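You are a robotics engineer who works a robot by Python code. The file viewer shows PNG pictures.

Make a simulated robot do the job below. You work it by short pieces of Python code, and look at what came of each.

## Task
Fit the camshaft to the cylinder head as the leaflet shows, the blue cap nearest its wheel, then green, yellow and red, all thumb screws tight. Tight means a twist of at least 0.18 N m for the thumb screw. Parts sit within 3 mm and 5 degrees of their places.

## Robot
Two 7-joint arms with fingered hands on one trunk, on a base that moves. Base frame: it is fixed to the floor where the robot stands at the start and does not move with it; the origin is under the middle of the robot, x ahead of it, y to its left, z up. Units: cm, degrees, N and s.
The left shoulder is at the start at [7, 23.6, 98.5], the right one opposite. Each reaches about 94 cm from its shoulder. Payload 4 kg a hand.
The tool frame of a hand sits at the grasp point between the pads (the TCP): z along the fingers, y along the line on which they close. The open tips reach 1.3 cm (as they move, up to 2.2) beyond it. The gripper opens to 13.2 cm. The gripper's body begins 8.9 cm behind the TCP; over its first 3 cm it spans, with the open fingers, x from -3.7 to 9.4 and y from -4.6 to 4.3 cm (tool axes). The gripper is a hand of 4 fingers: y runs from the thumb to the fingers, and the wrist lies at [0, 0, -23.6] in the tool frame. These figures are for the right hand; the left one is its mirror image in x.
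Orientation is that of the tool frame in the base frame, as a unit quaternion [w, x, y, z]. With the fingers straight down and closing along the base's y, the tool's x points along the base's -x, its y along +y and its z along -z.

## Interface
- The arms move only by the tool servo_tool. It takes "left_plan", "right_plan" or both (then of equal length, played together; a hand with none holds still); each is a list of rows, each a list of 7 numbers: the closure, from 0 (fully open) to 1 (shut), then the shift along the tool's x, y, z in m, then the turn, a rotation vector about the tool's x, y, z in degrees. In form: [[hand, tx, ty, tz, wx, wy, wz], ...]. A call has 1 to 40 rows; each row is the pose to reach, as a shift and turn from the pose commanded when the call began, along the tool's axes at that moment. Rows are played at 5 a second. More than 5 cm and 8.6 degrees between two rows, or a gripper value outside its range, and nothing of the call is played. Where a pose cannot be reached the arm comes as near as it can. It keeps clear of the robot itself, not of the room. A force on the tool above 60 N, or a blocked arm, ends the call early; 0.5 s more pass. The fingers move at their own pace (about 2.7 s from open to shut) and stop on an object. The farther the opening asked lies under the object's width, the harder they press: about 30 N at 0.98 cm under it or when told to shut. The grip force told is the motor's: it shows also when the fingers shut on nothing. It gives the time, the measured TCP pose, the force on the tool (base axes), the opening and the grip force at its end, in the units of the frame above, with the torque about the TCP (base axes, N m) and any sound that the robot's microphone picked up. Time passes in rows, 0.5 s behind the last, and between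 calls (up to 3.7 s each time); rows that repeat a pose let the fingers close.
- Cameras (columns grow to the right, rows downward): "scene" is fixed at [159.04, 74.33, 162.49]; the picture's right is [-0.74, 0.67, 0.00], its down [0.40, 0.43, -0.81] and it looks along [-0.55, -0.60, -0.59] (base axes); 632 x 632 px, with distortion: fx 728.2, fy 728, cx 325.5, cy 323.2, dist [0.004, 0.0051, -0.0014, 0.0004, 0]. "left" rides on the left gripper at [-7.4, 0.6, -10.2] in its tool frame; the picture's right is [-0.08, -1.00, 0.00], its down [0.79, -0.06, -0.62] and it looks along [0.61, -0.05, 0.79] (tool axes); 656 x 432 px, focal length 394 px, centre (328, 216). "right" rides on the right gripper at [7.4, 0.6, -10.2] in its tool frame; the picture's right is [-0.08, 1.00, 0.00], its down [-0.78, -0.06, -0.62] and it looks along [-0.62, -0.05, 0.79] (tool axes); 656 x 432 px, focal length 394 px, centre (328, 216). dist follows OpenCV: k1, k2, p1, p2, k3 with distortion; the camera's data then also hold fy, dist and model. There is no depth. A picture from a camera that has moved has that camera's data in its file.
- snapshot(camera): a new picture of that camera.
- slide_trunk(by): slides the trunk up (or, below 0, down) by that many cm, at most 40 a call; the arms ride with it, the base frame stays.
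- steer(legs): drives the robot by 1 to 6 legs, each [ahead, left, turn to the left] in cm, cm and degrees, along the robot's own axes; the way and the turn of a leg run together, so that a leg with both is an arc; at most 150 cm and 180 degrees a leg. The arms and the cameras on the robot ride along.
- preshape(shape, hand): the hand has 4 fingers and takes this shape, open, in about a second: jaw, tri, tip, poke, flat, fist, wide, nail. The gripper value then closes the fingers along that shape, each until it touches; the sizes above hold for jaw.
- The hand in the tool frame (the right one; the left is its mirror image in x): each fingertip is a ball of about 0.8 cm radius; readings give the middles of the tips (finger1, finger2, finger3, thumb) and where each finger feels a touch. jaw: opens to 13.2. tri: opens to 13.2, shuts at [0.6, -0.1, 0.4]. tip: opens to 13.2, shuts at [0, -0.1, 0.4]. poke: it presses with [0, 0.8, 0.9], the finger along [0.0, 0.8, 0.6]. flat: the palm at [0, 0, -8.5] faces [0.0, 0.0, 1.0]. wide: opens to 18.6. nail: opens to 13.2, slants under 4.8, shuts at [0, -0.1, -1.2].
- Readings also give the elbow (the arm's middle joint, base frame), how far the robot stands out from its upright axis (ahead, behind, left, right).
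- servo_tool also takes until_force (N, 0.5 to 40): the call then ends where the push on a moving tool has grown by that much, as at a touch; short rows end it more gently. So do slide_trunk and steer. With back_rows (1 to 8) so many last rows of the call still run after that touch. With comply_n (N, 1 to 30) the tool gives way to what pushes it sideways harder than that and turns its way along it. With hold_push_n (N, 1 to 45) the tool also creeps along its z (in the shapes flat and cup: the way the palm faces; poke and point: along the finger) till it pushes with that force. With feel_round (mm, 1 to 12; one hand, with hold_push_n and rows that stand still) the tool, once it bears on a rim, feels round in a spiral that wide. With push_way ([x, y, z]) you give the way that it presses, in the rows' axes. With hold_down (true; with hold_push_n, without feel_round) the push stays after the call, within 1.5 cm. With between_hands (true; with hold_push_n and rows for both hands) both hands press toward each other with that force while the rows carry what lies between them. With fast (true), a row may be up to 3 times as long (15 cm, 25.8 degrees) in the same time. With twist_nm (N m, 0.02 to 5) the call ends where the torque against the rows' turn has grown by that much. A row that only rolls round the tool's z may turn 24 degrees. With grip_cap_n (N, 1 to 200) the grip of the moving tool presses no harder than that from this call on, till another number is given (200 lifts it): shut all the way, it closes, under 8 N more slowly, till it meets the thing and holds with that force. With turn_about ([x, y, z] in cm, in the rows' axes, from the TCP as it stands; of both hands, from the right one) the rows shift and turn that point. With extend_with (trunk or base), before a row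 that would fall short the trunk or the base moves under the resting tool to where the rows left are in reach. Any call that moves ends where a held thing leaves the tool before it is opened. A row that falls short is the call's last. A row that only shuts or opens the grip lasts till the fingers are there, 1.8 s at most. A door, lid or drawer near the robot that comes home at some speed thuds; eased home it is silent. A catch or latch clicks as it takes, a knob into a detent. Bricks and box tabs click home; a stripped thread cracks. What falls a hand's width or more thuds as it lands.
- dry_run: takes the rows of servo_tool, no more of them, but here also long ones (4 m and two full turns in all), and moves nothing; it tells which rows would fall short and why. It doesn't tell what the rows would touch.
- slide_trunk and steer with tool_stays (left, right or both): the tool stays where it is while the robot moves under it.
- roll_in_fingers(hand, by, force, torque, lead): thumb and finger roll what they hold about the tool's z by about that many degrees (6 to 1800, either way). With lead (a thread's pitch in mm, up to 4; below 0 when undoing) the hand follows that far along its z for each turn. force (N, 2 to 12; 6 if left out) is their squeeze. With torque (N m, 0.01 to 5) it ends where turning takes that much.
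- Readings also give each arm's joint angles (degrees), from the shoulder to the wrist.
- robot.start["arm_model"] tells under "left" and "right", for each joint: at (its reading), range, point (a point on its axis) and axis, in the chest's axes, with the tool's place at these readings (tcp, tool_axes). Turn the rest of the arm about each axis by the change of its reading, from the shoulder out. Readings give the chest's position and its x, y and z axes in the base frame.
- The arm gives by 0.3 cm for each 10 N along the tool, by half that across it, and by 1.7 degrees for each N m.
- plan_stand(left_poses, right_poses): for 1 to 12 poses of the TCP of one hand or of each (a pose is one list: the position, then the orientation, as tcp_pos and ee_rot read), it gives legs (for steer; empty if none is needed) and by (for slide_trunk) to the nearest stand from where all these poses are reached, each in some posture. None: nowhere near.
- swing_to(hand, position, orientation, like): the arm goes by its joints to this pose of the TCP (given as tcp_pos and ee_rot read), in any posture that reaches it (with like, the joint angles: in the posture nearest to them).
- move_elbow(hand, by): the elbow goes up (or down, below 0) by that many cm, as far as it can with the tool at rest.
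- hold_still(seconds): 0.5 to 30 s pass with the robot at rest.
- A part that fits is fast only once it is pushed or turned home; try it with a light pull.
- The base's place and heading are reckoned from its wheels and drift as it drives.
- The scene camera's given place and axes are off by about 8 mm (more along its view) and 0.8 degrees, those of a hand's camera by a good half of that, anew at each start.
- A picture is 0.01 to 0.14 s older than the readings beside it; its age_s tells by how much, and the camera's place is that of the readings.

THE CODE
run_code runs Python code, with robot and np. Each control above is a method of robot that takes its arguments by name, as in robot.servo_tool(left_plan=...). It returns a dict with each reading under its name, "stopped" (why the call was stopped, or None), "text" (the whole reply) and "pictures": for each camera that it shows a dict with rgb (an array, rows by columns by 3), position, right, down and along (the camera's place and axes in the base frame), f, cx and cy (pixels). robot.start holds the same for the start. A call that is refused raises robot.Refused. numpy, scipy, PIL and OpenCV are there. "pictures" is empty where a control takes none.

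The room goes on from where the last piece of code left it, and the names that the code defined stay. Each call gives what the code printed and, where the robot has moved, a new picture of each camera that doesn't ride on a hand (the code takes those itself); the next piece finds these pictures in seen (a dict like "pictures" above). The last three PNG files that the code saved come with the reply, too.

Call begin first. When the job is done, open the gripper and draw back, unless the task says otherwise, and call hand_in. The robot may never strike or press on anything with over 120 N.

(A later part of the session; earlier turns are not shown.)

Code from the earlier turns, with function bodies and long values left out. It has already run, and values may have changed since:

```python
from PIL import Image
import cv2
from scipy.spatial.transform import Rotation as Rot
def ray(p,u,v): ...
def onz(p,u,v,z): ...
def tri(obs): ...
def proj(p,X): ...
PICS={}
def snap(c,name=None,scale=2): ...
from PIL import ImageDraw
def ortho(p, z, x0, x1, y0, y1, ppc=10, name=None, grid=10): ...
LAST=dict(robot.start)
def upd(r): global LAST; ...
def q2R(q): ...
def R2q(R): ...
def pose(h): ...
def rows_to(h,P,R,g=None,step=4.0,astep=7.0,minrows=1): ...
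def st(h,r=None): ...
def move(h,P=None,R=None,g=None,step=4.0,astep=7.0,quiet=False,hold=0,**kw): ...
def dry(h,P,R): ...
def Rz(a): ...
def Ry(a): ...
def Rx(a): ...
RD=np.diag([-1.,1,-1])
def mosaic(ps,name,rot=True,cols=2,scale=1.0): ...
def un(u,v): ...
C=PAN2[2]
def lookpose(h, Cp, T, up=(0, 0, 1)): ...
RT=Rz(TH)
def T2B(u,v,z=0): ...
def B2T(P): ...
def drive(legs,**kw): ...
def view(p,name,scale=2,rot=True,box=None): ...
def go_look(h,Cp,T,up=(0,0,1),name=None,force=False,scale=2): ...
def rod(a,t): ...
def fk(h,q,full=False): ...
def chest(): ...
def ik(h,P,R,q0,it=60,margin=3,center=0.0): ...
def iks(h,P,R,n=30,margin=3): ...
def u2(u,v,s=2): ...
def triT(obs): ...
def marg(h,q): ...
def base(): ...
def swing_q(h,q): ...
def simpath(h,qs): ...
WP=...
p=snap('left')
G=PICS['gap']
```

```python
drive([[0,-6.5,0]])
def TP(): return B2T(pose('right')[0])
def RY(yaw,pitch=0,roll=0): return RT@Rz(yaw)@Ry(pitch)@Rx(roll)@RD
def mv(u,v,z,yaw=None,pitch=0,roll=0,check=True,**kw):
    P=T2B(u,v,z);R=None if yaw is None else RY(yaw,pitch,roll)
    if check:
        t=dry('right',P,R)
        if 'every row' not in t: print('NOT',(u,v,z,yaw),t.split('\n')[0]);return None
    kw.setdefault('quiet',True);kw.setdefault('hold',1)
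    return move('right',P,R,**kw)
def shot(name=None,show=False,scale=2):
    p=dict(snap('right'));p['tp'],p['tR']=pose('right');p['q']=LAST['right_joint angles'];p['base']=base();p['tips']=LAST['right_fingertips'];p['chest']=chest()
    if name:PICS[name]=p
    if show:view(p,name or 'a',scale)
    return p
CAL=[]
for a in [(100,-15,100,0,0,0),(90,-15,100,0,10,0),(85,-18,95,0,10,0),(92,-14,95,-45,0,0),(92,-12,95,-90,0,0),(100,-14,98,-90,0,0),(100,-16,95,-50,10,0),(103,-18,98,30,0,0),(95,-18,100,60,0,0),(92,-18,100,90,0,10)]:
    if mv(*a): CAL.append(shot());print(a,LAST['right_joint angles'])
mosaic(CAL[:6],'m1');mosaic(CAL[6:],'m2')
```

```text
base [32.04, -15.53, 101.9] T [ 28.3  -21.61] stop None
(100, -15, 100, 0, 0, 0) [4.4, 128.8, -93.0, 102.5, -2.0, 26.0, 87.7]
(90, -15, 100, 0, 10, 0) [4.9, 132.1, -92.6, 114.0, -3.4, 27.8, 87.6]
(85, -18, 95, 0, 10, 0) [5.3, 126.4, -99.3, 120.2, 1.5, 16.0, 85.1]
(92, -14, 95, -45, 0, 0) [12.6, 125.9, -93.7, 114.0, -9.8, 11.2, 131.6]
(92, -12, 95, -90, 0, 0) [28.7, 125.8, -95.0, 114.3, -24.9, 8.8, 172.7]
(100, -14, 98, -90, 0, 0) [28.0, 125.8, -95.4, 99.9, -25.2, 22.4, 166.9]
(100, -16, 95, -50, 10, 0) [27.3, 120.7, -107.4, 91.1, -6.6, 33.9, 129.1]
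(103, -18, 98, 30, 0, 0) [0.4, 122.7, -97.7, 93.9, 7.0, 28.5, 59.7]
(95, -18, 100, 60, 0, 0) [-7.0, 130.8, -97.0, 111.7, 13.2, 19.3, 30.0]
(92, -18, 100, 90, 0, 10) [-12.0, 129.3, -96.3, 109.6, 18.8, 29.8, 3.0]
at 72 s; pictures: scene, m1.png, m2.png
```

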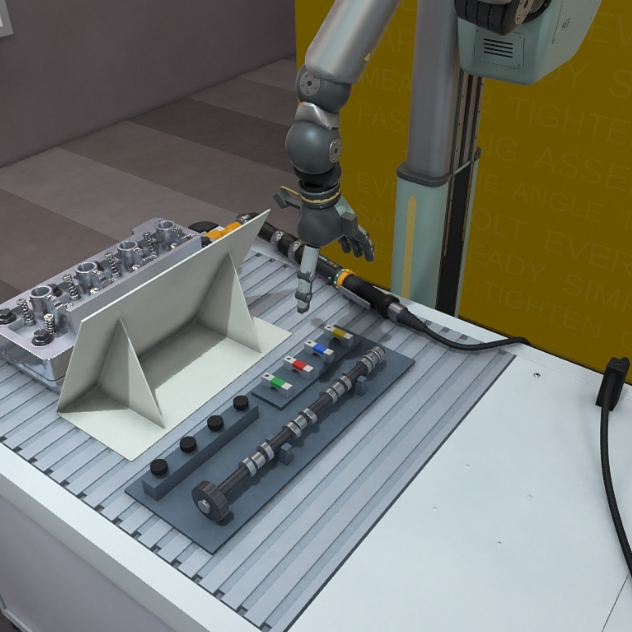

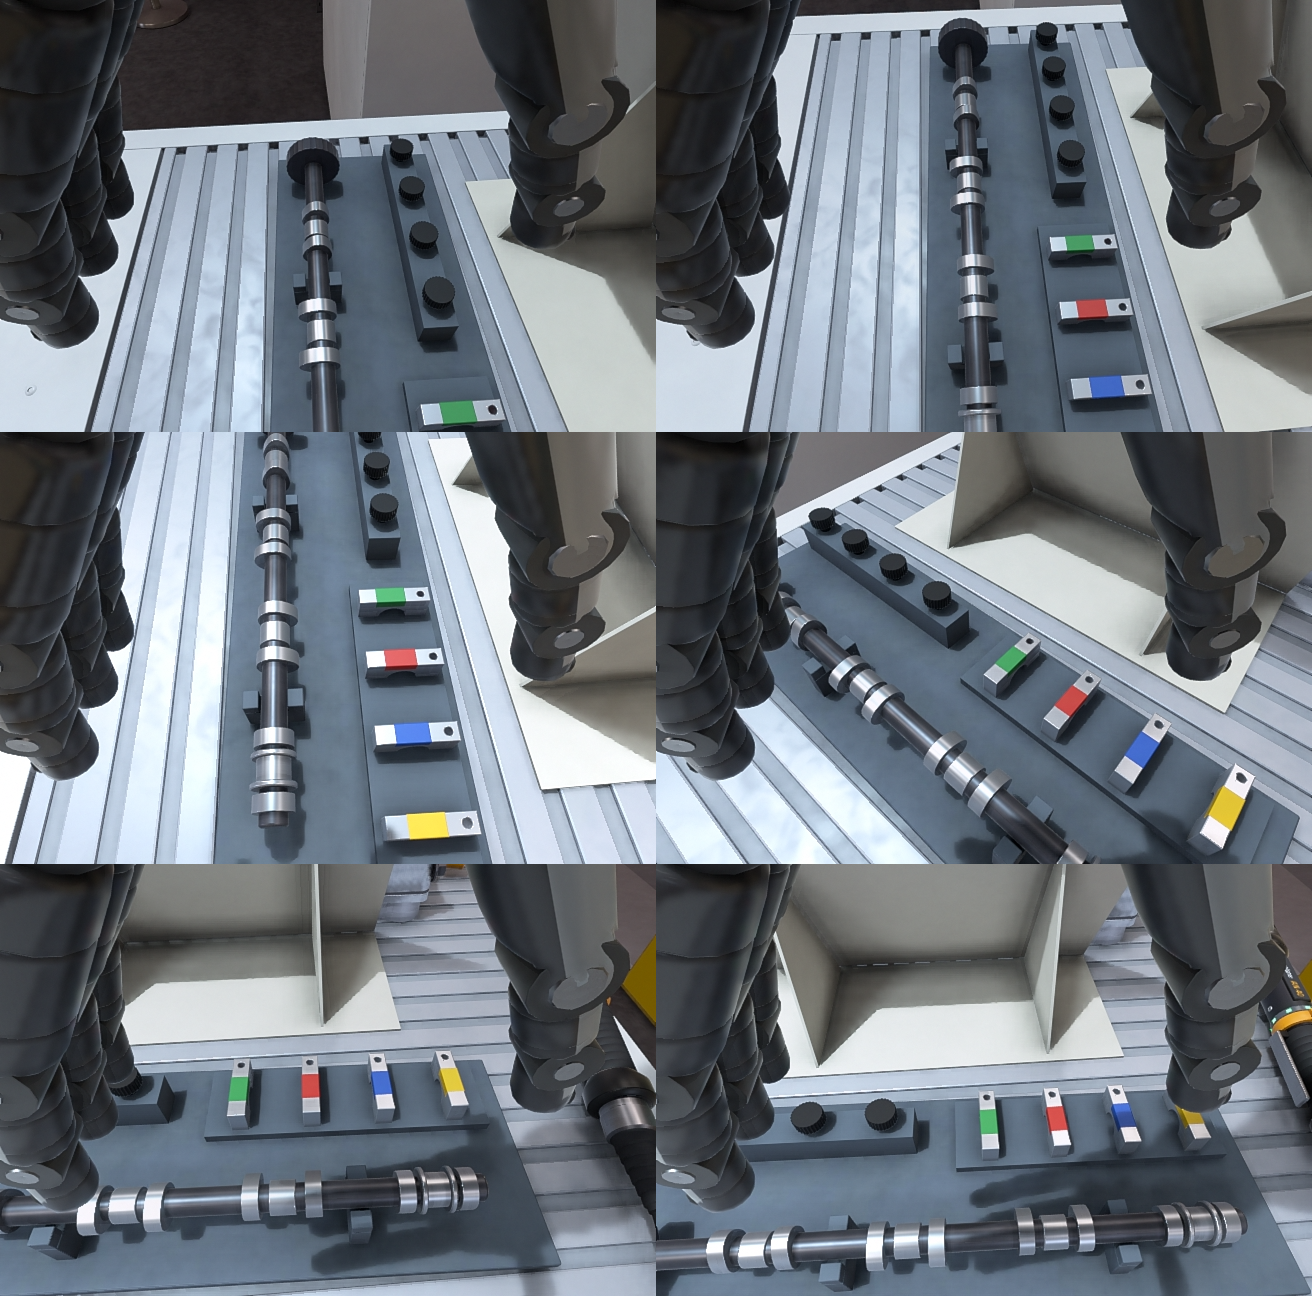

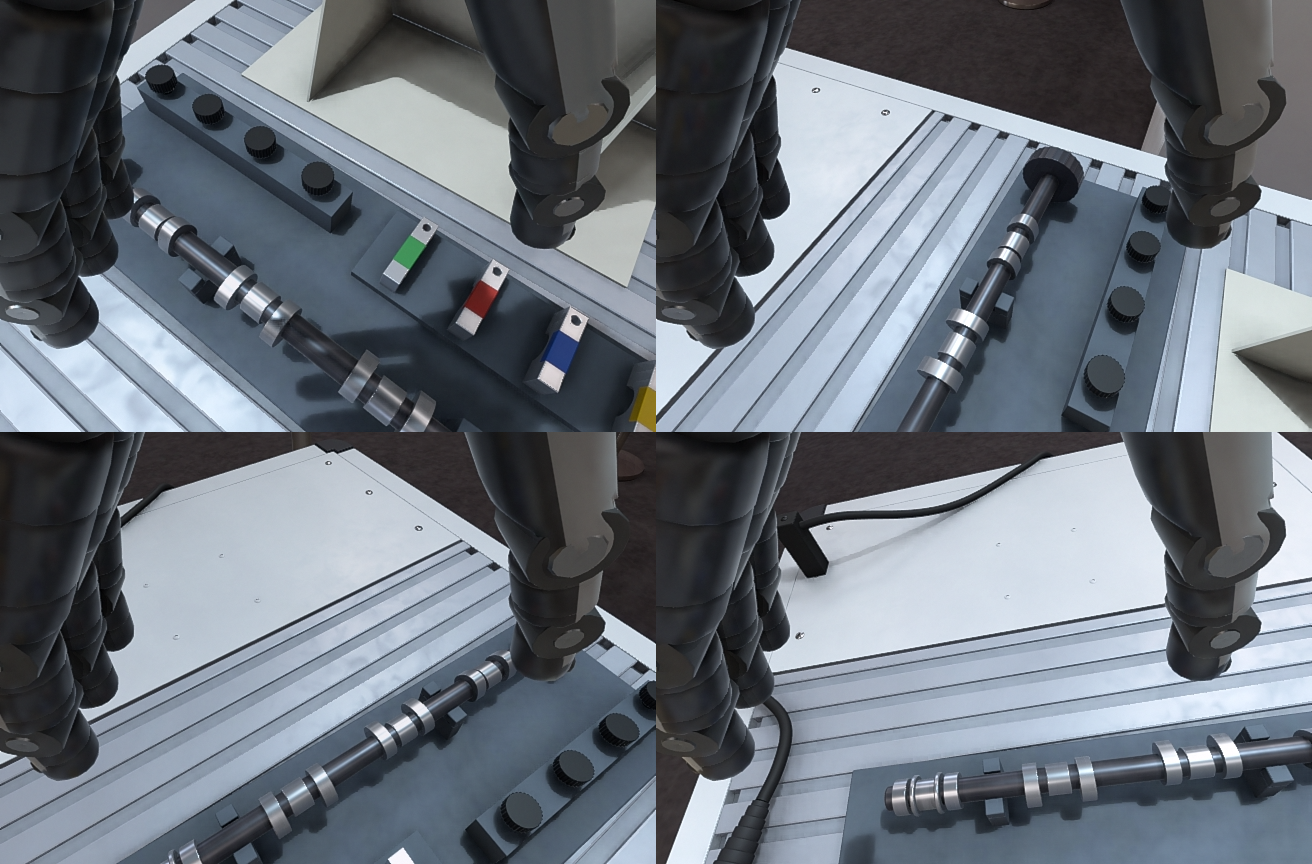

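```python
def projT(p,X):
    X=np.asarray(X,float);P=X@RT.T-p['position'];zz=P@p['along']
    return np.stack([p['cx']+p['f']*(P@p['right'])/zz,p['cy']+p['f']*(P@p['down'])/zz],-1)
def orthoT(p,z,u0,u1,v0,v1,ppc=20,grid=0,arr=False):
    us=u1-(np.arange(int(round((u1-u0)*ppc)))+0.5)/ppc;vs=v1-(np.arange(int(round((v1-v0)*ppc)))+0.5)/ppc
    Uu,Vv=np.meshgrid(us,vs,indexing='ij')
    uv=projT(p,np.stack([Uu,Vv,np.full_like(Uu,z)],-1)).astype(np.float32)
    im=cv2.remap(p['rgb'],uv[...,0],uv[...,1],cv2.INTER_CUBIC)
    if arr:return im
    im=Image.fromarray(im);d=ImageDraw.Draw(im)
    if grid:
        for x in np.arange(np.ceil(u0/grid)*grid,u1,grid):
            d.text((2,(u1-x)*ppc-5),'%g'%x,fill=(255,0,0))
            for y in np.arange(np.ceil(v0/grid)*grid,v1,grid):
                cx,cy=(v1-y)*ppc,(u1-x)*ppc
                d.line([(cx-2,cy),(cx+2,cy)],fill=(255,0,0));d.line([(cx,cy-2),(cx,cy+2)],fill=(255,0,0))
        for y in np.arange(np.ceil(v0/grid)*grid,v1,grid):
            d.text(((v1-y)*ppc-8,2),'%g'%y,fill=(255,0,0))
    return im
def hcat(ims,name=None):
    M=Image.new('RGB',(sum(i.width+4 for i in ims),max(i.height for i in ims)),(255,255,255));x=0
    for i in ims:M.paste(i,(x,0));x+=i.width+4
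    if name:M.save(name+'.png')
    return M
def vcat(ims,name=None):
    M=Image.new('RGB',(max(i.width for i in ims),sum(i.height+4 for i in ims)),(255,255,255));x=0
    for i in ims:M.paste(i,(0,x));x+=i.height+4
    if name:M.save(name+'.png')
    return M
hcat([orthoT(CAL[i],78.5,74,130,-28,-9,16,grid=2) for i in (1,2,3,5,6)],'o');
```

```text
at 72 s; pictures: o.png
```

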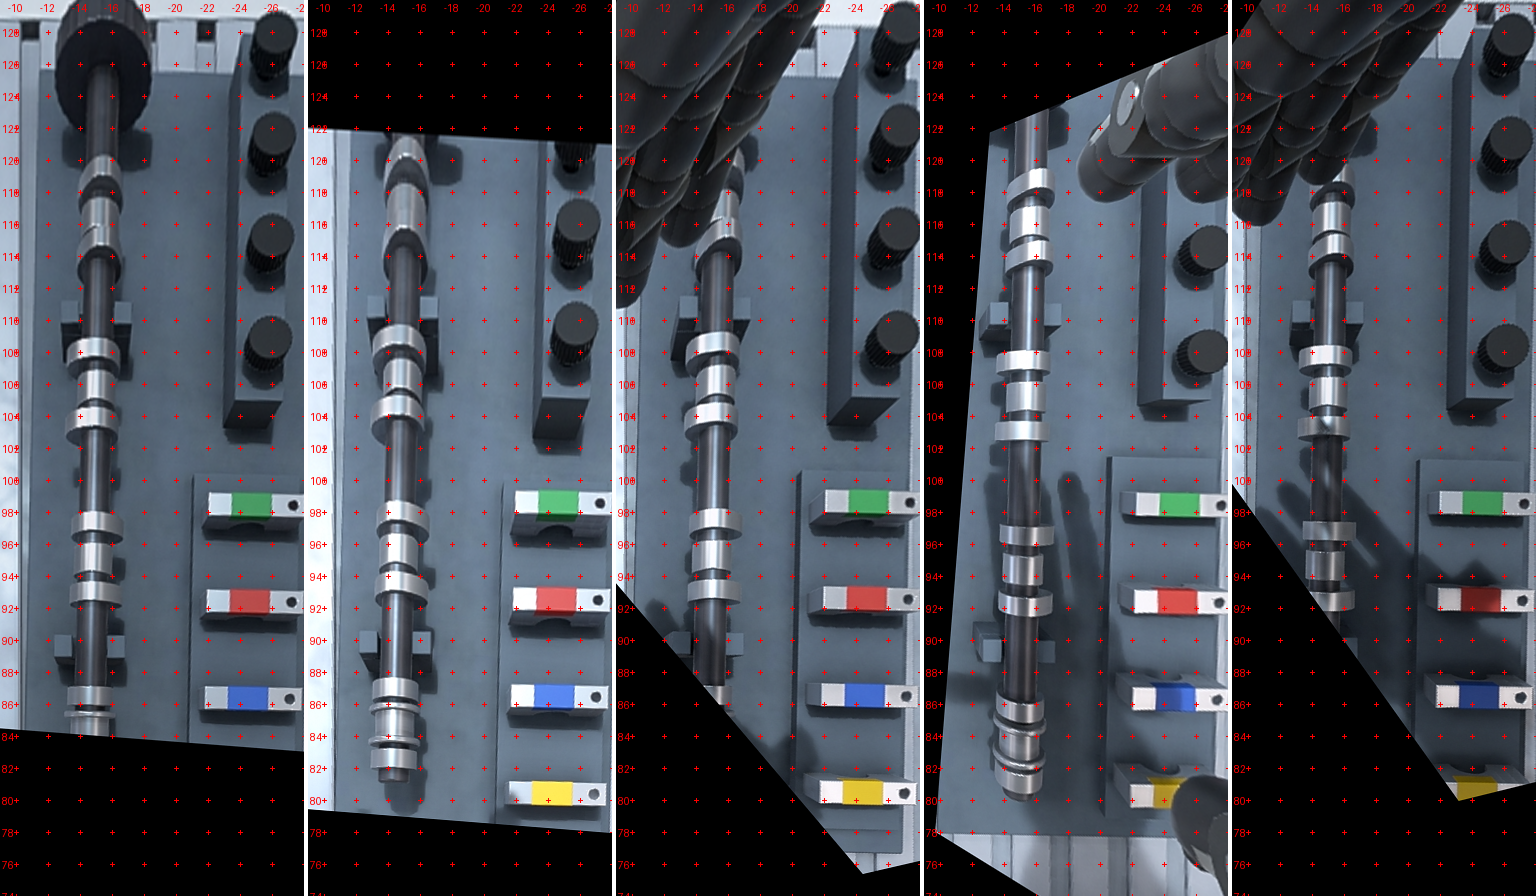

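```python
from scipy import ndimage as ndi
from scipy.optimize import least_squares
def patch(p,X,r,ppc=30):
    return orthoT(p,X[2],X[0]-r,X[0]+r,X[1]-r,X[1]+r,ppc,arr=True)
def p2X(X,r,ppc,row,col): return np.array([X[0]+r-(row+0.5)/ppc,X[1]+r-(col+0.5)/ppc,X[2]])
def colmask(im,c):
    f=im.astype(float)+1;R,G,B=f[...,0],f[...,1],f[...,2]
    if c=='green':return (G/R>1.35)&(G/B>1.15)
    if c=='red':return (R/G>1.6)&(R/B>1.5)
    if c=='blue':return (B/R>1.9)&(B/G>1.45)
    if c=='yellow':return (R/B>1.6)&(G/B>1.4)
def blob(m,amin,amax,ppc):
    lab,n=ndi.label(m);best=None
    for i in range(1,n+1):
        mm=lab==i;a=mm.sum()/ppc**2
        if a<amin or a>amax:continue
        if mm[0].any() or mm[-1].any() or mm[:,0].any() or mm[:,-1].any():continue
        c=ndi.center_of_mass(mm);d=np.hypot(c[0]-m.shape[0]/2,c[1]-m.shape[1]/2)
        if best is None or d<best[0]:best=(d,c,a)
    return best
def det(p,name,X):
    ppc=30;k=name.split('_')[0]
    uv=projT(p,X)
    if not(8<uv[0]<648 and 8<uv[1]<424):return None
    if k=='c':
        r=2.6;im=patch(p,X,r);b=blob(ndi.binary_opening(colmask(im,name[2:]),iterations=2),2.8,4.6,ppc)
    elif k=='h':
        r=1.3;im=patch(p,X,r).astype(float).mean(-1);th=(np.percentile(im,85)+np.percentile(im,3))/2
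        b=blob(im<th,0.2,0.6,ppc)
    elif k=='s':
        r=2.8;im=cv2.GaussianBlur(patch(p,X,r).astype(np.float32).mean(-1),(0,0),1.5)
        gy,gx=np.gradient(im);g=np.hypot(gx,gy);c=im.shape[0]//2;ref=np.median(im[c-8:c+8,c-8:c+8])
        m=ndi.binary_opening(np.abs(im-ref)<7,iterations=12);b=blob(m,4,7,ppc)
    if b is None:return None
    return projT(p,p2X(X,r,ppc,*b[1])),b[2]
LM={}
for c,u in zip(['green','red','blue','yellow'],[98.5,92.5,86.5,80.5]):
    LM['c_'+c]=np.array([u,-24.6,78.7]);LM['h_'+c]=np.array([u,-27.2,78.7])
for i in range(4):LM['s_%d'%i]=np.array([106.7+6*i,-25.3,80.5])
def collect(views,LM):
    obs=[]
    for i,p in enumerate(views):
        for n,X in LM.items():
            d=det(p,n,X)
            if d:obs.append((i,n,d[0],d[1]))
    return obs
obs=collect(CAL,LM)
for n in LM:
    o=[(CAL[i],*uv) for i,m,uv,a in obs if m==n]
    if len(o)>1:print(n,[i for i,m,_,_ in obs if m==n],triT(o),np.array([a for i,m,_,a in obs if m==n]))
```

```text
c_green [0, 1, 3, 4, 5, 6] (array([ 98.43, -24.65,  78.76]), [0.09, 0.19, 0.04, 0.13, 0.15, 0.13]) [3.9  4.32 4.27 4.05 4.07 3.95]
h_green [0, 1, 2, 3, 4, 5, 6] (array([ 98.43, -27.22,  78.76]), [0.08, 0.13, 0.07, 0.05, 0.13, 0.14, 0.11]) [0.32 0.32 0.32 0.31 0.29 0.3  0.31]
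c_red [1, 2, 3, 4, 5, 6] (array([ 92.45, -24.59,  78.64]), [0.13, 0.14, 0.07, 0.13, 0.14, 0.12]) [3.93 4.25 3.83 3.86 4.02 3.81]
h_red [1, 2, 3, 4, 5, 6] (array([ 92.43, -27.13,  78.74]), [0.12, 0.09, 0.07, 0.11, 0.13, 0.11]) [0.32 0.33 0.29 0.29 0.33 0.34]
c_blue [1, 2, 3, 4, 5, 6] (array([ 86.46, -24.49,  78.59]), [0.15, 0.13, 0.04, 0.13, 0.14, 0.13]) [4.01 4.05 3.91 4.05 4.24 4.22]
h_blue [1, 2, 3, 4, 5, 6] (array([ 86.42, -27.02,  78.73]), [0.12, 0.1, 0.07, 0.1, 0.13, 0.1]) [0.31 0.33 0.32 0.33 0.34 0.36]
c_yellow [2, 3, 4] (array([ 80.49, -24.34,  78.61]), [0.15, 0.03, 0.13]) [3.9  4.08 4.31]
h_yellow [2, 3, 4] (array([ 80.44, -26.87,  78.74]), [0.1, 0.03, 0.09]) [0.32 0.37 0.33]
s_0 [0, 1, 2, 3, 5, 6, 7, 8] (array([107.39, -25.13,  80.64]), [0.09, 0.06, 0.02, 0.09, 0.2, 0.16, 0.14, 0.26]) [4.63 4.54 4.44 4.39 4.52 4.57 4.64 4.61]
s_1 [0, 1, 2, 3, 5, 6, 7, 8] (array([113.41, -25.26,  80.6 ]), [0.1, 0.08, 0.02, 0.07, 0.21, 0.15, 0.12, 0.24]) [4.57 4.52 4.45 4.29 4.43 4.57 4.64 4.6 ]
s_2 [0, 1, 3, 6, 7, 8] (array([119.54, -25.42,  80.41]), [0.09, 0.07, 0.11, 0.14, 0.1, 0.2]) [4.56 4.45 4.29 4.5  4.6  4.55]
s_3 [0, 6, 7] (array([125.37, -25.36,  80.6 ]), [0.03, 0.07, 0.06]) [4.1  4.18 4.14]
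at 72 s; pictures: none, as the robot has not moved
```

```python
for p in CAL:
    c,Rc=p['chest'];pf,Rf=fk('right',p['q'])
    print(p['tR'].T@(p['position']-p['tp']),B2T(c+Rc@pf-p['tp']),Rot.from_matrix(Rc@Rf@p['tR'].T).as_rotvec(degrees=True),B2T(c))
def camR(p): return np.array([p['right'],p['down'],p['along']]).T
def adj(p,m,d=None):
    # m: mount correction (t in tool frame, rotvec in tool frame deg); d: per-view correction (t base, rotvec base deg about TCP)
    q=dict(p);R=p['tR']
    pos=p.get('pos0',p['position']);Rc=p.get('R0',camR(p));q['pos0']=pos;q['R0']=Rc
    pos=pos+R@m[:3];Rc=R@Rot.from_rotvec(m[3:6],degrees=True).as_matrix()@R.T@Rc
    if d is not None:
        D=Rot.from_rotvec(d[3:],degrees=True).as_matrix();pos=p['tp']+d[:3]+D@(pos-p['tp']);Rc=D@Rc
    q['position']=pos;q['right'],q['down'],q['along']=Rc.T
    return q
def bundle(views,obs,LM,m0=None,fixm=False,sp=0.08,sr=0.15,spx=0.4):
    names=[n for n in LM if sum(o[1]==n for o in obs)>1];obs=[o for o in obs if o[1] in names];nv=len(views)
    m0=np.zeros(6) if m0 is None else m0
    def unpack(x):return (m0 if fixm else x[:6]),x[6:6+6*nv].reshape(nv,6),dict(zip(names,x[6+6*nv:].reshape(-1,3)))
    def f(x):
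        m,D,X=unpack(x);vs=[adj(p,m,d) for p,d in zip(views,D)]
        r=[(projT(vs[o[0]],X[o[1]])-o[2])/spx for o in obs]
        return np.r_[np.ravel(r),(D/np.array([sp]*3+[sr]*3)).ravel(),x[:3]/0.3,x[3:6]/0.4]
    x0=np.r_[m0,np.zeros(6*nv),np.ravel([LM[n] for n in names])]
    s=least_squares(f,x0,loss='soft_l1',f_scale=2)
    m,D,X=unpack(s.x);cov=np.linalg.inv(s.jac.T@s.jac)
    print('rms px',np.sqrt(np.mean(s.fun[:2*len(obs)]**2))*spx,'mount',m,'+-',np.sqrt(np.diag(cov))[:6])
    return m,D,X
for n in LM:
    o=[(CAL[i],*uv) for i,m,uv,a in obs if m==n]
    LM[n]=triT(o)[0]
obs=collect(CAL,LM)
m,D,X=bundle(CAL,obs,LM);print(D)
for n in X:print(n,X[n])
```

```text
[  7.25   0.6  -10.3 ] [-0.03 -0.09  0.04] [0.1  0.19 0.02] [ 28.68 -21.25 135.59]
[  7.35   0.57 -10.14] [ 0.03 -0.05 -0.03] [ 0.15 -0.06  0.02] [ 28.65 -21.25 135.59]
[  7.25   0.76 -10.24] [-0.   -0.11  0.09] [ 0.23  0.06 -0.08] [ 28.55 -21.42 135.63]
[  7.4    0.78 -10.06] [ 0.03 -0.2  -0.02] [ 0.17 -0.04  0.05] [ 28.6  -21.43 135.63]
[  7.5    0.61 -10.2 ] [-0.07 -0.15 -0.04] [ 0.18  0.02 -0.09] [ 28.49 -21.33 135.48]
[  7.51   0.67 -10.23] [ 0.02 -0.14 -0.02] [0.3  0.06 0.05] [ 28.49 -21.35 135.48]
[  7.51   0.69 -10.17] [-0.14 -0.18  0.09] [ 0.11 -0.    0.02] [ 28.51 -21.36 135.48]
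[  7.45   0.63 -10.09] [-0.16 -0.25 -0.01] [ 0.13 -0.09  0.  ] [ 28.51 -21.32 135.51]
[  7.37   0.61 -10.2 ] [-0.06 -0.25  0.05] [ 0.15 -0.02 -0.02] [ 28.53 -21.34 135.5 ]
[  7.44   0.54 -10.23] [-0.2  -0.24 -0.02] [0.17 0.05 0.01] [ 28.5  -21.34 135.51]
rms px 0.3698373064035409 mount [ 0.09 -0.21 -0.04  0.04 -0.15 -0.11] +- [0.1  0.09 0.24 0.14 0.17 0.24]
[[-0.09 -0.    0.02  0.01  0.01 -0.08]
 [-0.01  0.05 -0.    0.09 -0.03 -0.01]
 [ 0.01 -0.01 -0.02 -0.    0.08  0.02]
 [-0.03  0.01  0.01 -0.02 -0.05 -0.02]
 [ 0.01 -0.03 -0.04 -0.03  0.    0.  ]
 [ 0.04  0.01 -0.02  0.04  0.02  0.12]
 [-0.03 -0.05  0.05 -0.06  0.02 -0.02]
 [ 0.04 -0.01 -0.02 -0.02  0.03 -0.03]
 [ 0.03  0.02  0.02  0.02 -0.05  0.05]
 [-0.    0.    0.   -0.   -0.    0.  ]]
c_green [ 98.31 -24.76  78.84]
h_green [ 98.31 -27.32  78.9 ]
c_red [ 92.33 -24.66  78.81]
h_red [ 92.32 -27.19  78.92]
c_blue [ 86.36 -24.56  78.78]
h_blue [ 86.33 -27.07  78.94]
c_yellow [ 80.37 -24.45  78.72]
h_yellow [ 80.34 -26.96  78.91]
s_0 [107.37 -25.26  80.75]
s_1 [113.39 -25.39  80.7 ]
s_2 [119.41 -25.51  80.67]
s_3 [125.33 -25.54  80.74]
at 72 s; pictures: none, as the robot has not moved
```

```python
MOUNT=m.copy()
print(LAST['right_tcp_pos'],LAST['time'])
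for k in range(2):
    r=robot.snapshot(camera='right');print(r['text'] if k==0 else '');p=r['pictures']['right'];print(r.get('right_tcp_pos'),p['position'])
for k in range(3):
    r=upd(robot.hold_still(seconds=0.5));p=snap('right');print(r['right_tcp_pos'],r['right_ee_rot'],p['position'],pose('right')[1].T@(p['position']-pose('right')[0]),r['right_wrist_force'],r['right_moment'])
```

```text
[93.58, 0.76, 100.01] 72.0
taken
None [ 96.29  -6.32 110.15]

None [ 96.29  -6.32 110.15]
[93.58, 0.77, 100.01] [0.067, 0.77, -0.632, -0.055] [ 96.28  -6.31 110.17] [  7.47   0.51 -10.23] [0.0, 0.4, 0.1] [0.02, -0.02, -0.04]
[93.57, 0.77, 100.01] [0.067, 0.77, -0.632, -0.055] [ 96.26  -6.31 110.16] [  7.47   0.51 -10.21] [0.6, -0.3, 0.3] [0.02, -0.01, 0.01]
[93.57, 0.76, 100.01] [0.067, 0.77, -0.632, -0.056] [ 96.26  -6.31 110.16] [  7.44   0.53 -10.23] [-0.5, 0.2, -0.5] [-0.01, 0.02, 0.0]
at 74 s; pictures: scene
```

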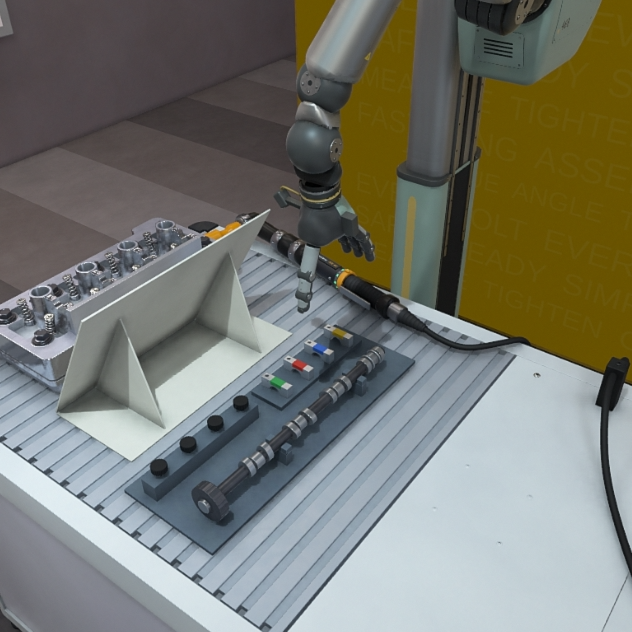

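```python
TC=np.mean([p['tR'].T@(p['position']-p['tp']) for p in CAL],0);RC=Rot.from_matrix([p['tR'].T@camR(p) for p in CAL]).mean().as_matrix()
print(TC,RC)
def shot(name=None,show=False,scale=2):
    p=dict(snap('right'));tp,tR=pose('right')
    U_,_,Vt=np.linalg.svd(camR(p)@RC.T);tR=U_@Vt
    p['tp_read']=tp;p['tR']=tR;p['tp']=p['position']-tR@TC
    p['q']=LAST['right_joint angles'];p['base']=base();p['tips']=LAST['right_fingertips'];p['chest']=chest()
    p=adj(p,MOUNT)
    if name:PICS[name]=p
    if show:view(p,name or 'a',scale)
    return p
mv(85,-20,98,0)
r=upd(robot.slide_trunk(by=-8))
mv(78,-22,88,0,-12);p1=shot('cap1');view(p1,'cap1',4,box=(200,150,500,400))
mv(100,-20,88,0,-15);p2=shot('scr1');view(p2,'scr1',4,box=(250,100,550,400))
```

```text
[  7.4    0.65 -10.19] [[-0.08 -0.78 -0.61]
 [ 1.   -0.06 -0.05]
 [ 0.   -0.62  0.79]]
at 82 s; pictures: scene, cap1.png, scr1.png
```

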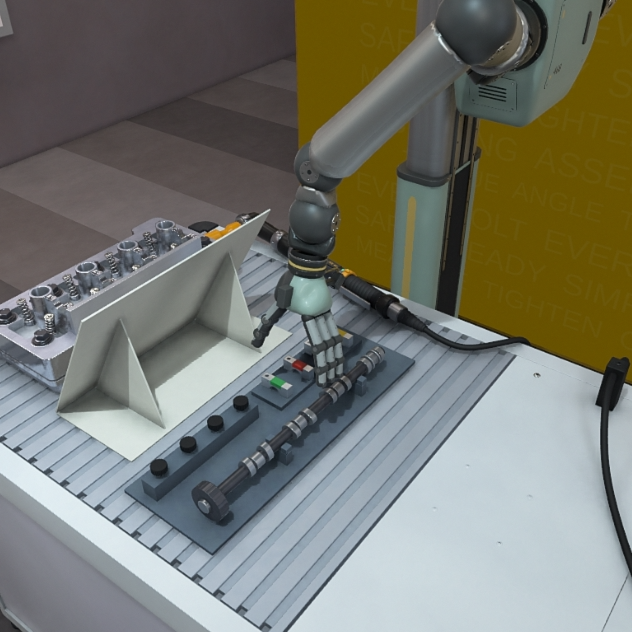

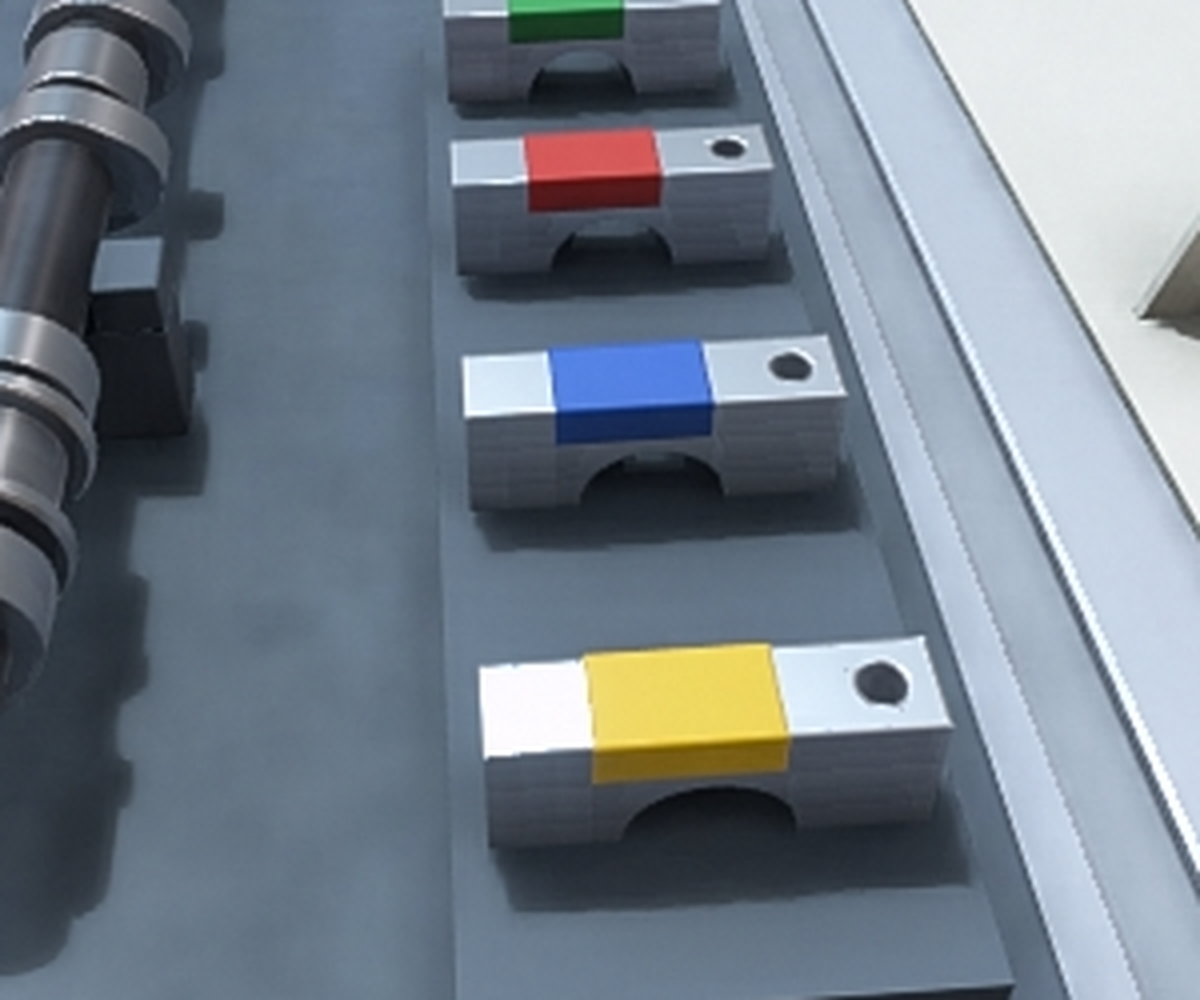

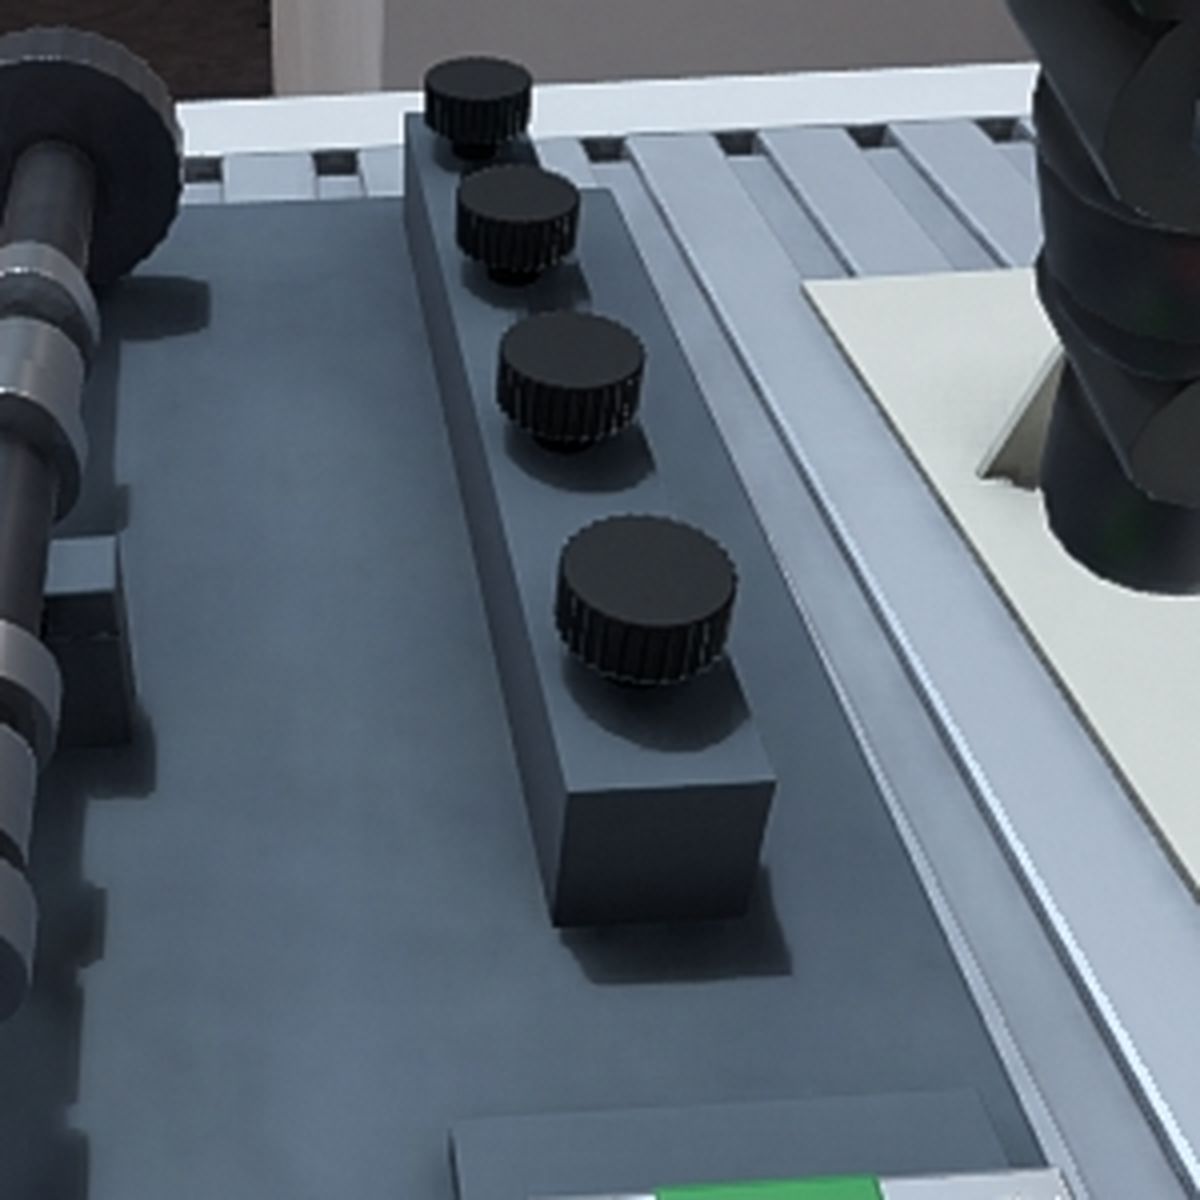

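```python
mv(98,-16,102,0)
r=upd(robot.slide_trunk(by=12))
print(TP(),chest()[0])
drive([[-44,0,0]])
print(TP(),base(),LAST['text'].split('\n')[-3:])
shot('a',True);
```

```text
[ 97.7  -16.06 113.75] [ 32.23 -15.12 139.62]
base [40.9, -58.67, 102.0] T [ 28.38 -65.65] stop None
[ 98.06 -60.4  113.88] [ 28.38 -65.65  90.5 ] ['stands out: [61.8, 28.8, 38.7, 74.2]', 'chest position: [41.35, -58.46, 139.61]', 'chest axes: [[-0.2061, 0.9785, -0.001], [-0.9785, -0.2061, 0.0016], [0.0013, 0.0013, 1.0]]']
at 89 s; pictures: scene, a.png
```

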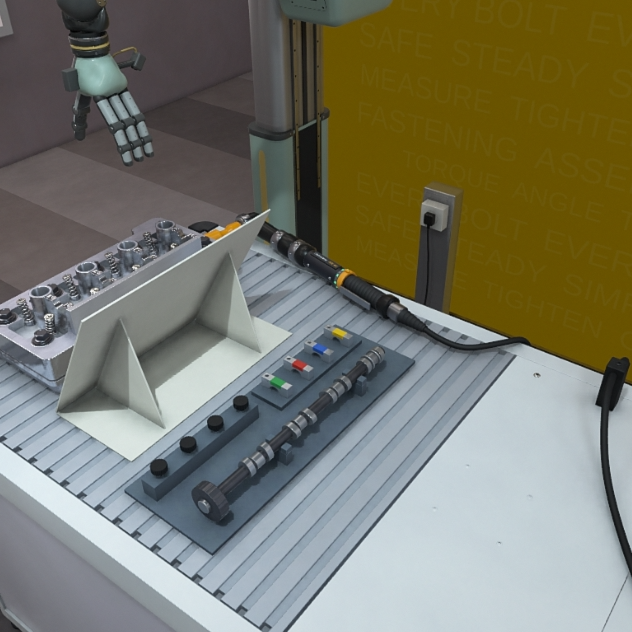

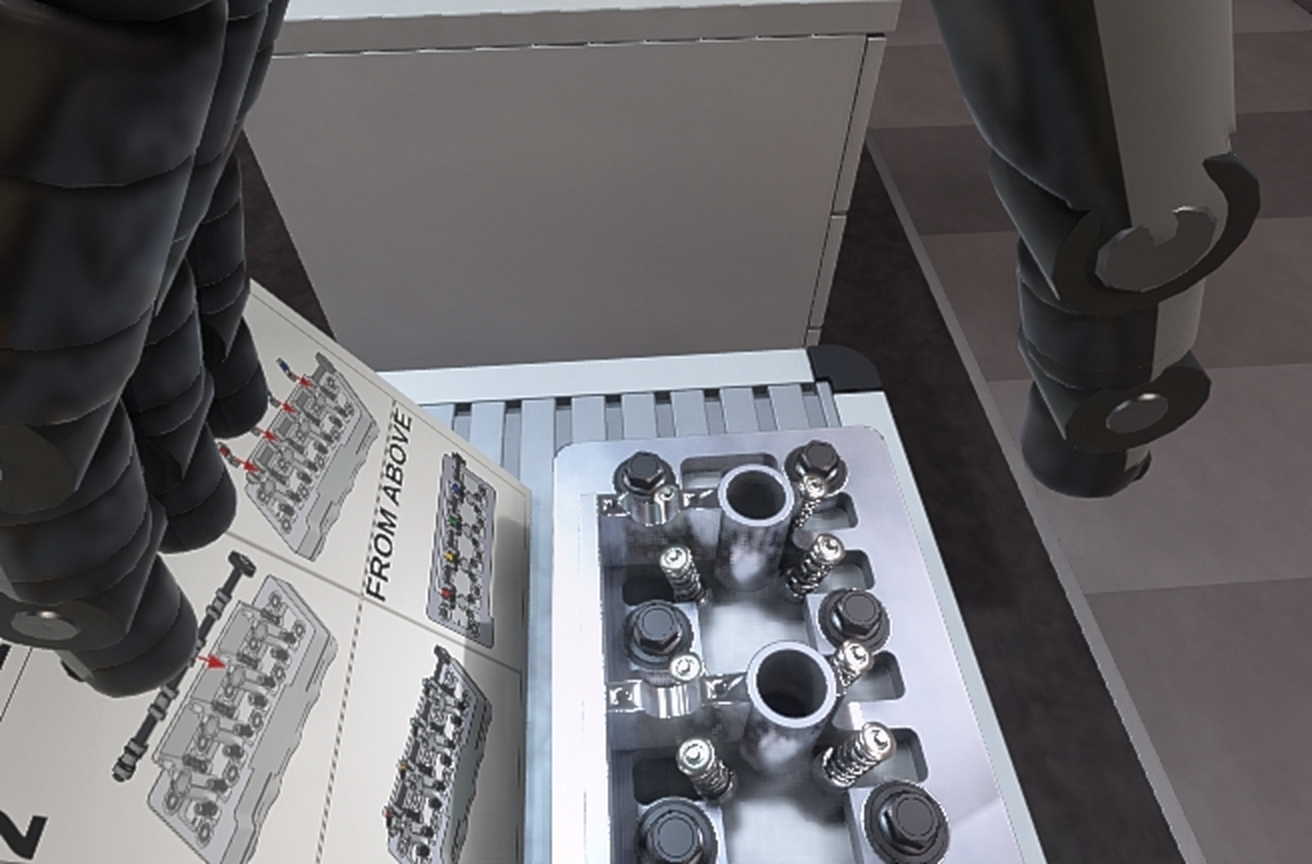

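```python
mv(100,-58,108,90)
r=upd(robot.slide_trunk(by=-6))
mv(112,-51,97,90);p=shot('lfA',True)
mv(99,-51,97,90);p=shot('lfB',True)
mv(89,-50,97,90);p=shot('lfC',True)
print(LAST['right_joint angles'])
```

```text
[-39.9, 141.8, -71.8, 121.9, 27.7, 9.3, 21.5]
at 98 s; pictures: scene, lfA.png, lfB.png, lfC.png
```

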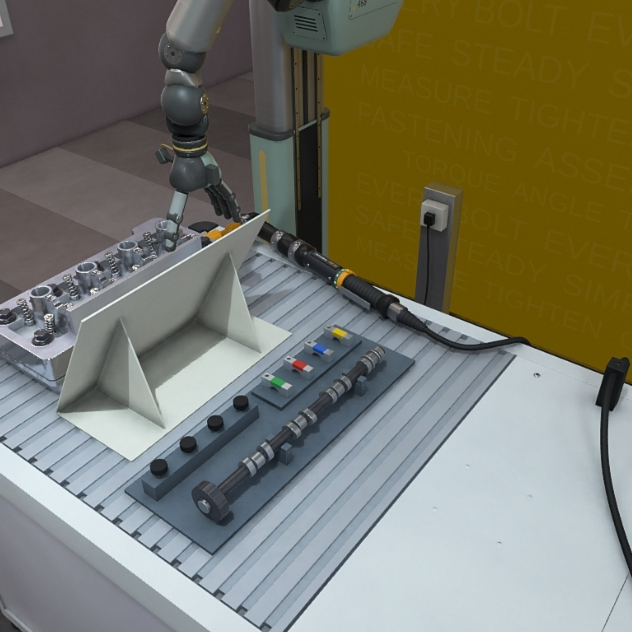

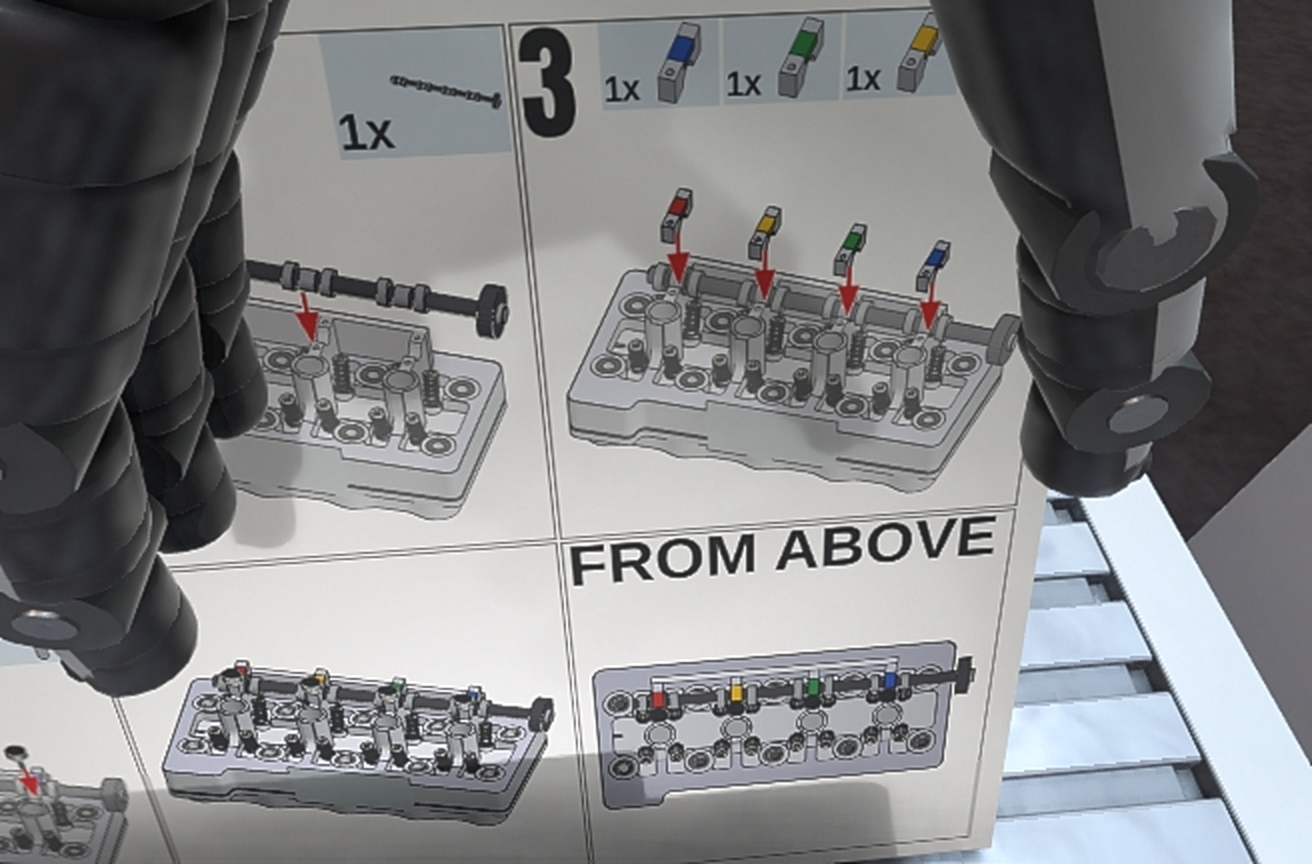

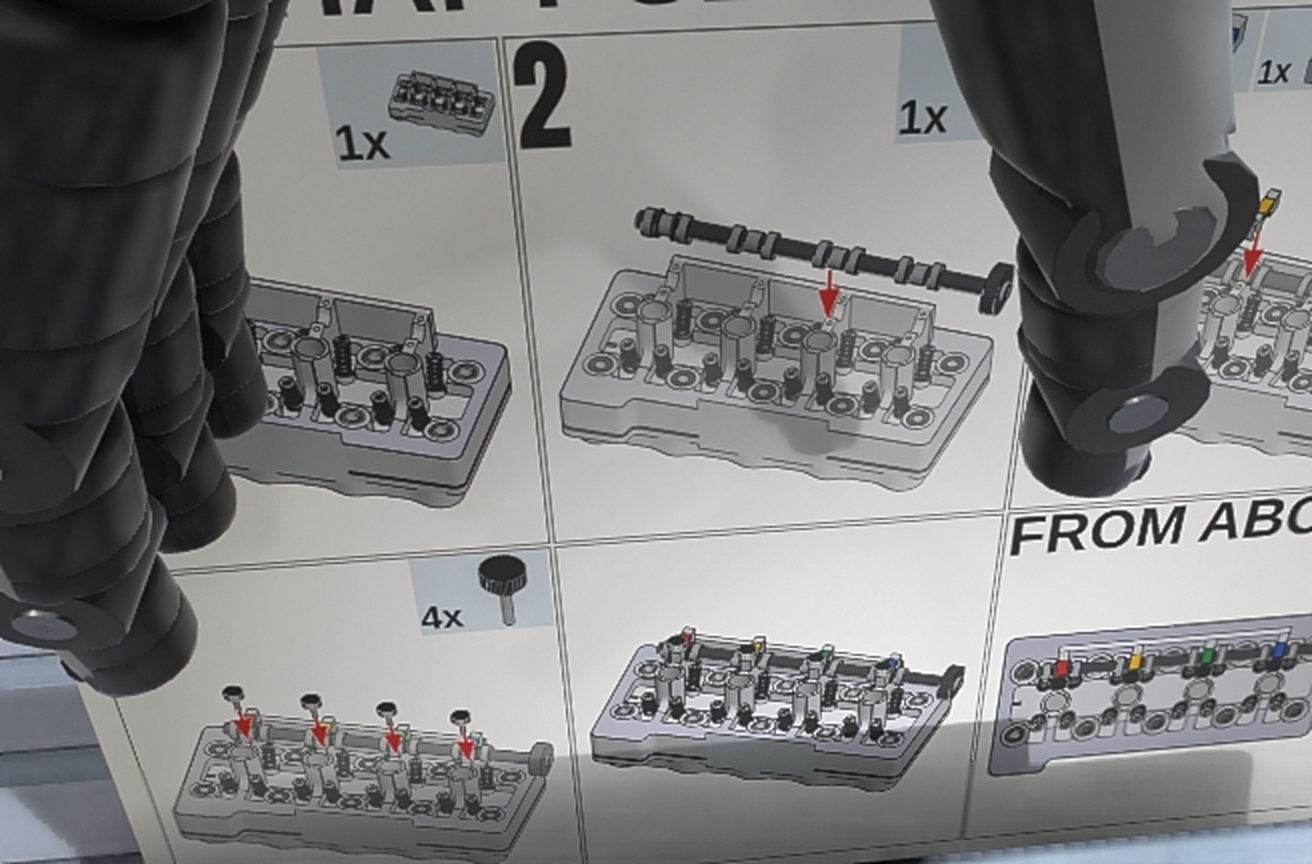

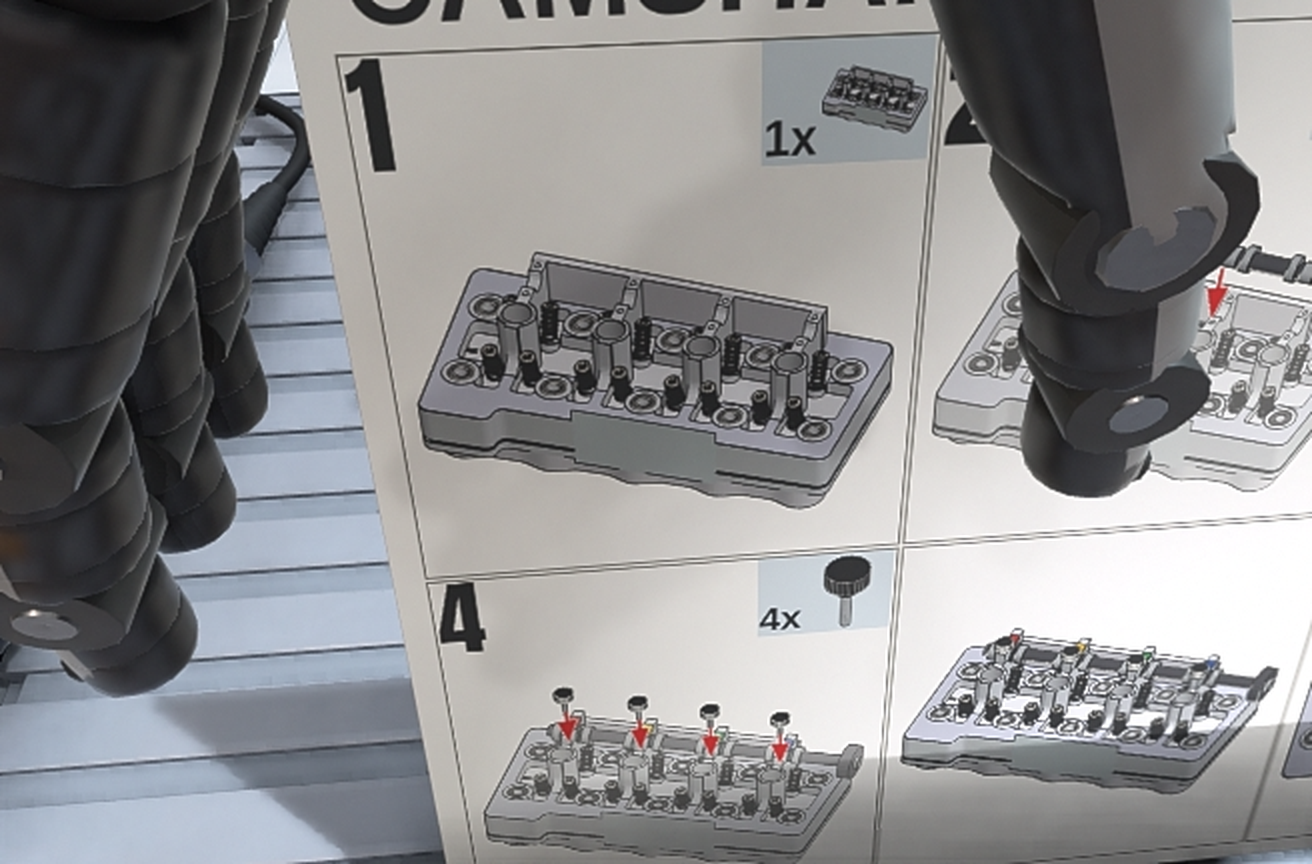

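```python
HV=[]
for a in [(84,-60,95,90,0,-10),(94,-60,95,90,0,-10),(104,-60,95,90,0,-10),(113,-60,95,90,0,-10),(110,-61,95,0,10),(100,-61,95,0,10),(90,-61,95,0,10),(80,-61,95,0,10)]:
    if mv(*a): HV.append(shot());print(a,LAST['right_joint angles'])
mosaic(HV[:4],'m1');mosaic(HV[4:],'m2')
```

```text
(84, -60, 95, 90, 0, -10) [-38.5, 132.3, -83.1, 136.8, 33.3, -16.3, 1.8]
(94, -60, 95, 90, 0, -10) [-38.2, 129.9, -84.6, 119.6, 32.8, -3.2, 8.9]
(104, -60, 95, 90, 0, -10) [-37.2, 123.4, -84.6, 98.8, 32.2, 9.1, 16.0]
(113, -60, 95, 90, 0, -10) [-35.4, 114.4, -85.8, 76.6, 33.4, 21.1, 22.0]
(110, -61, 95, 0, 10) [0.8, 107.9, -98.6, 61.9, 12.1, 55.6, 96.7]
(100, -61, 95, 0, 10) [-6.5, 119.2, -94.5, 90.5, 12.8, 38.4, 94.4]
(90, -61, 95, 0, 10) [-8.9, 127.0, -93.7, 112.4, 12.5, 24.6, 91.3]
(80, -61, 95, 0, 10) [-10.0, 130.2, -93.3, 130.0, 12.2, 10.4, 88.3]
at 111 s; pictures: scene, m1.png, m2.png
```

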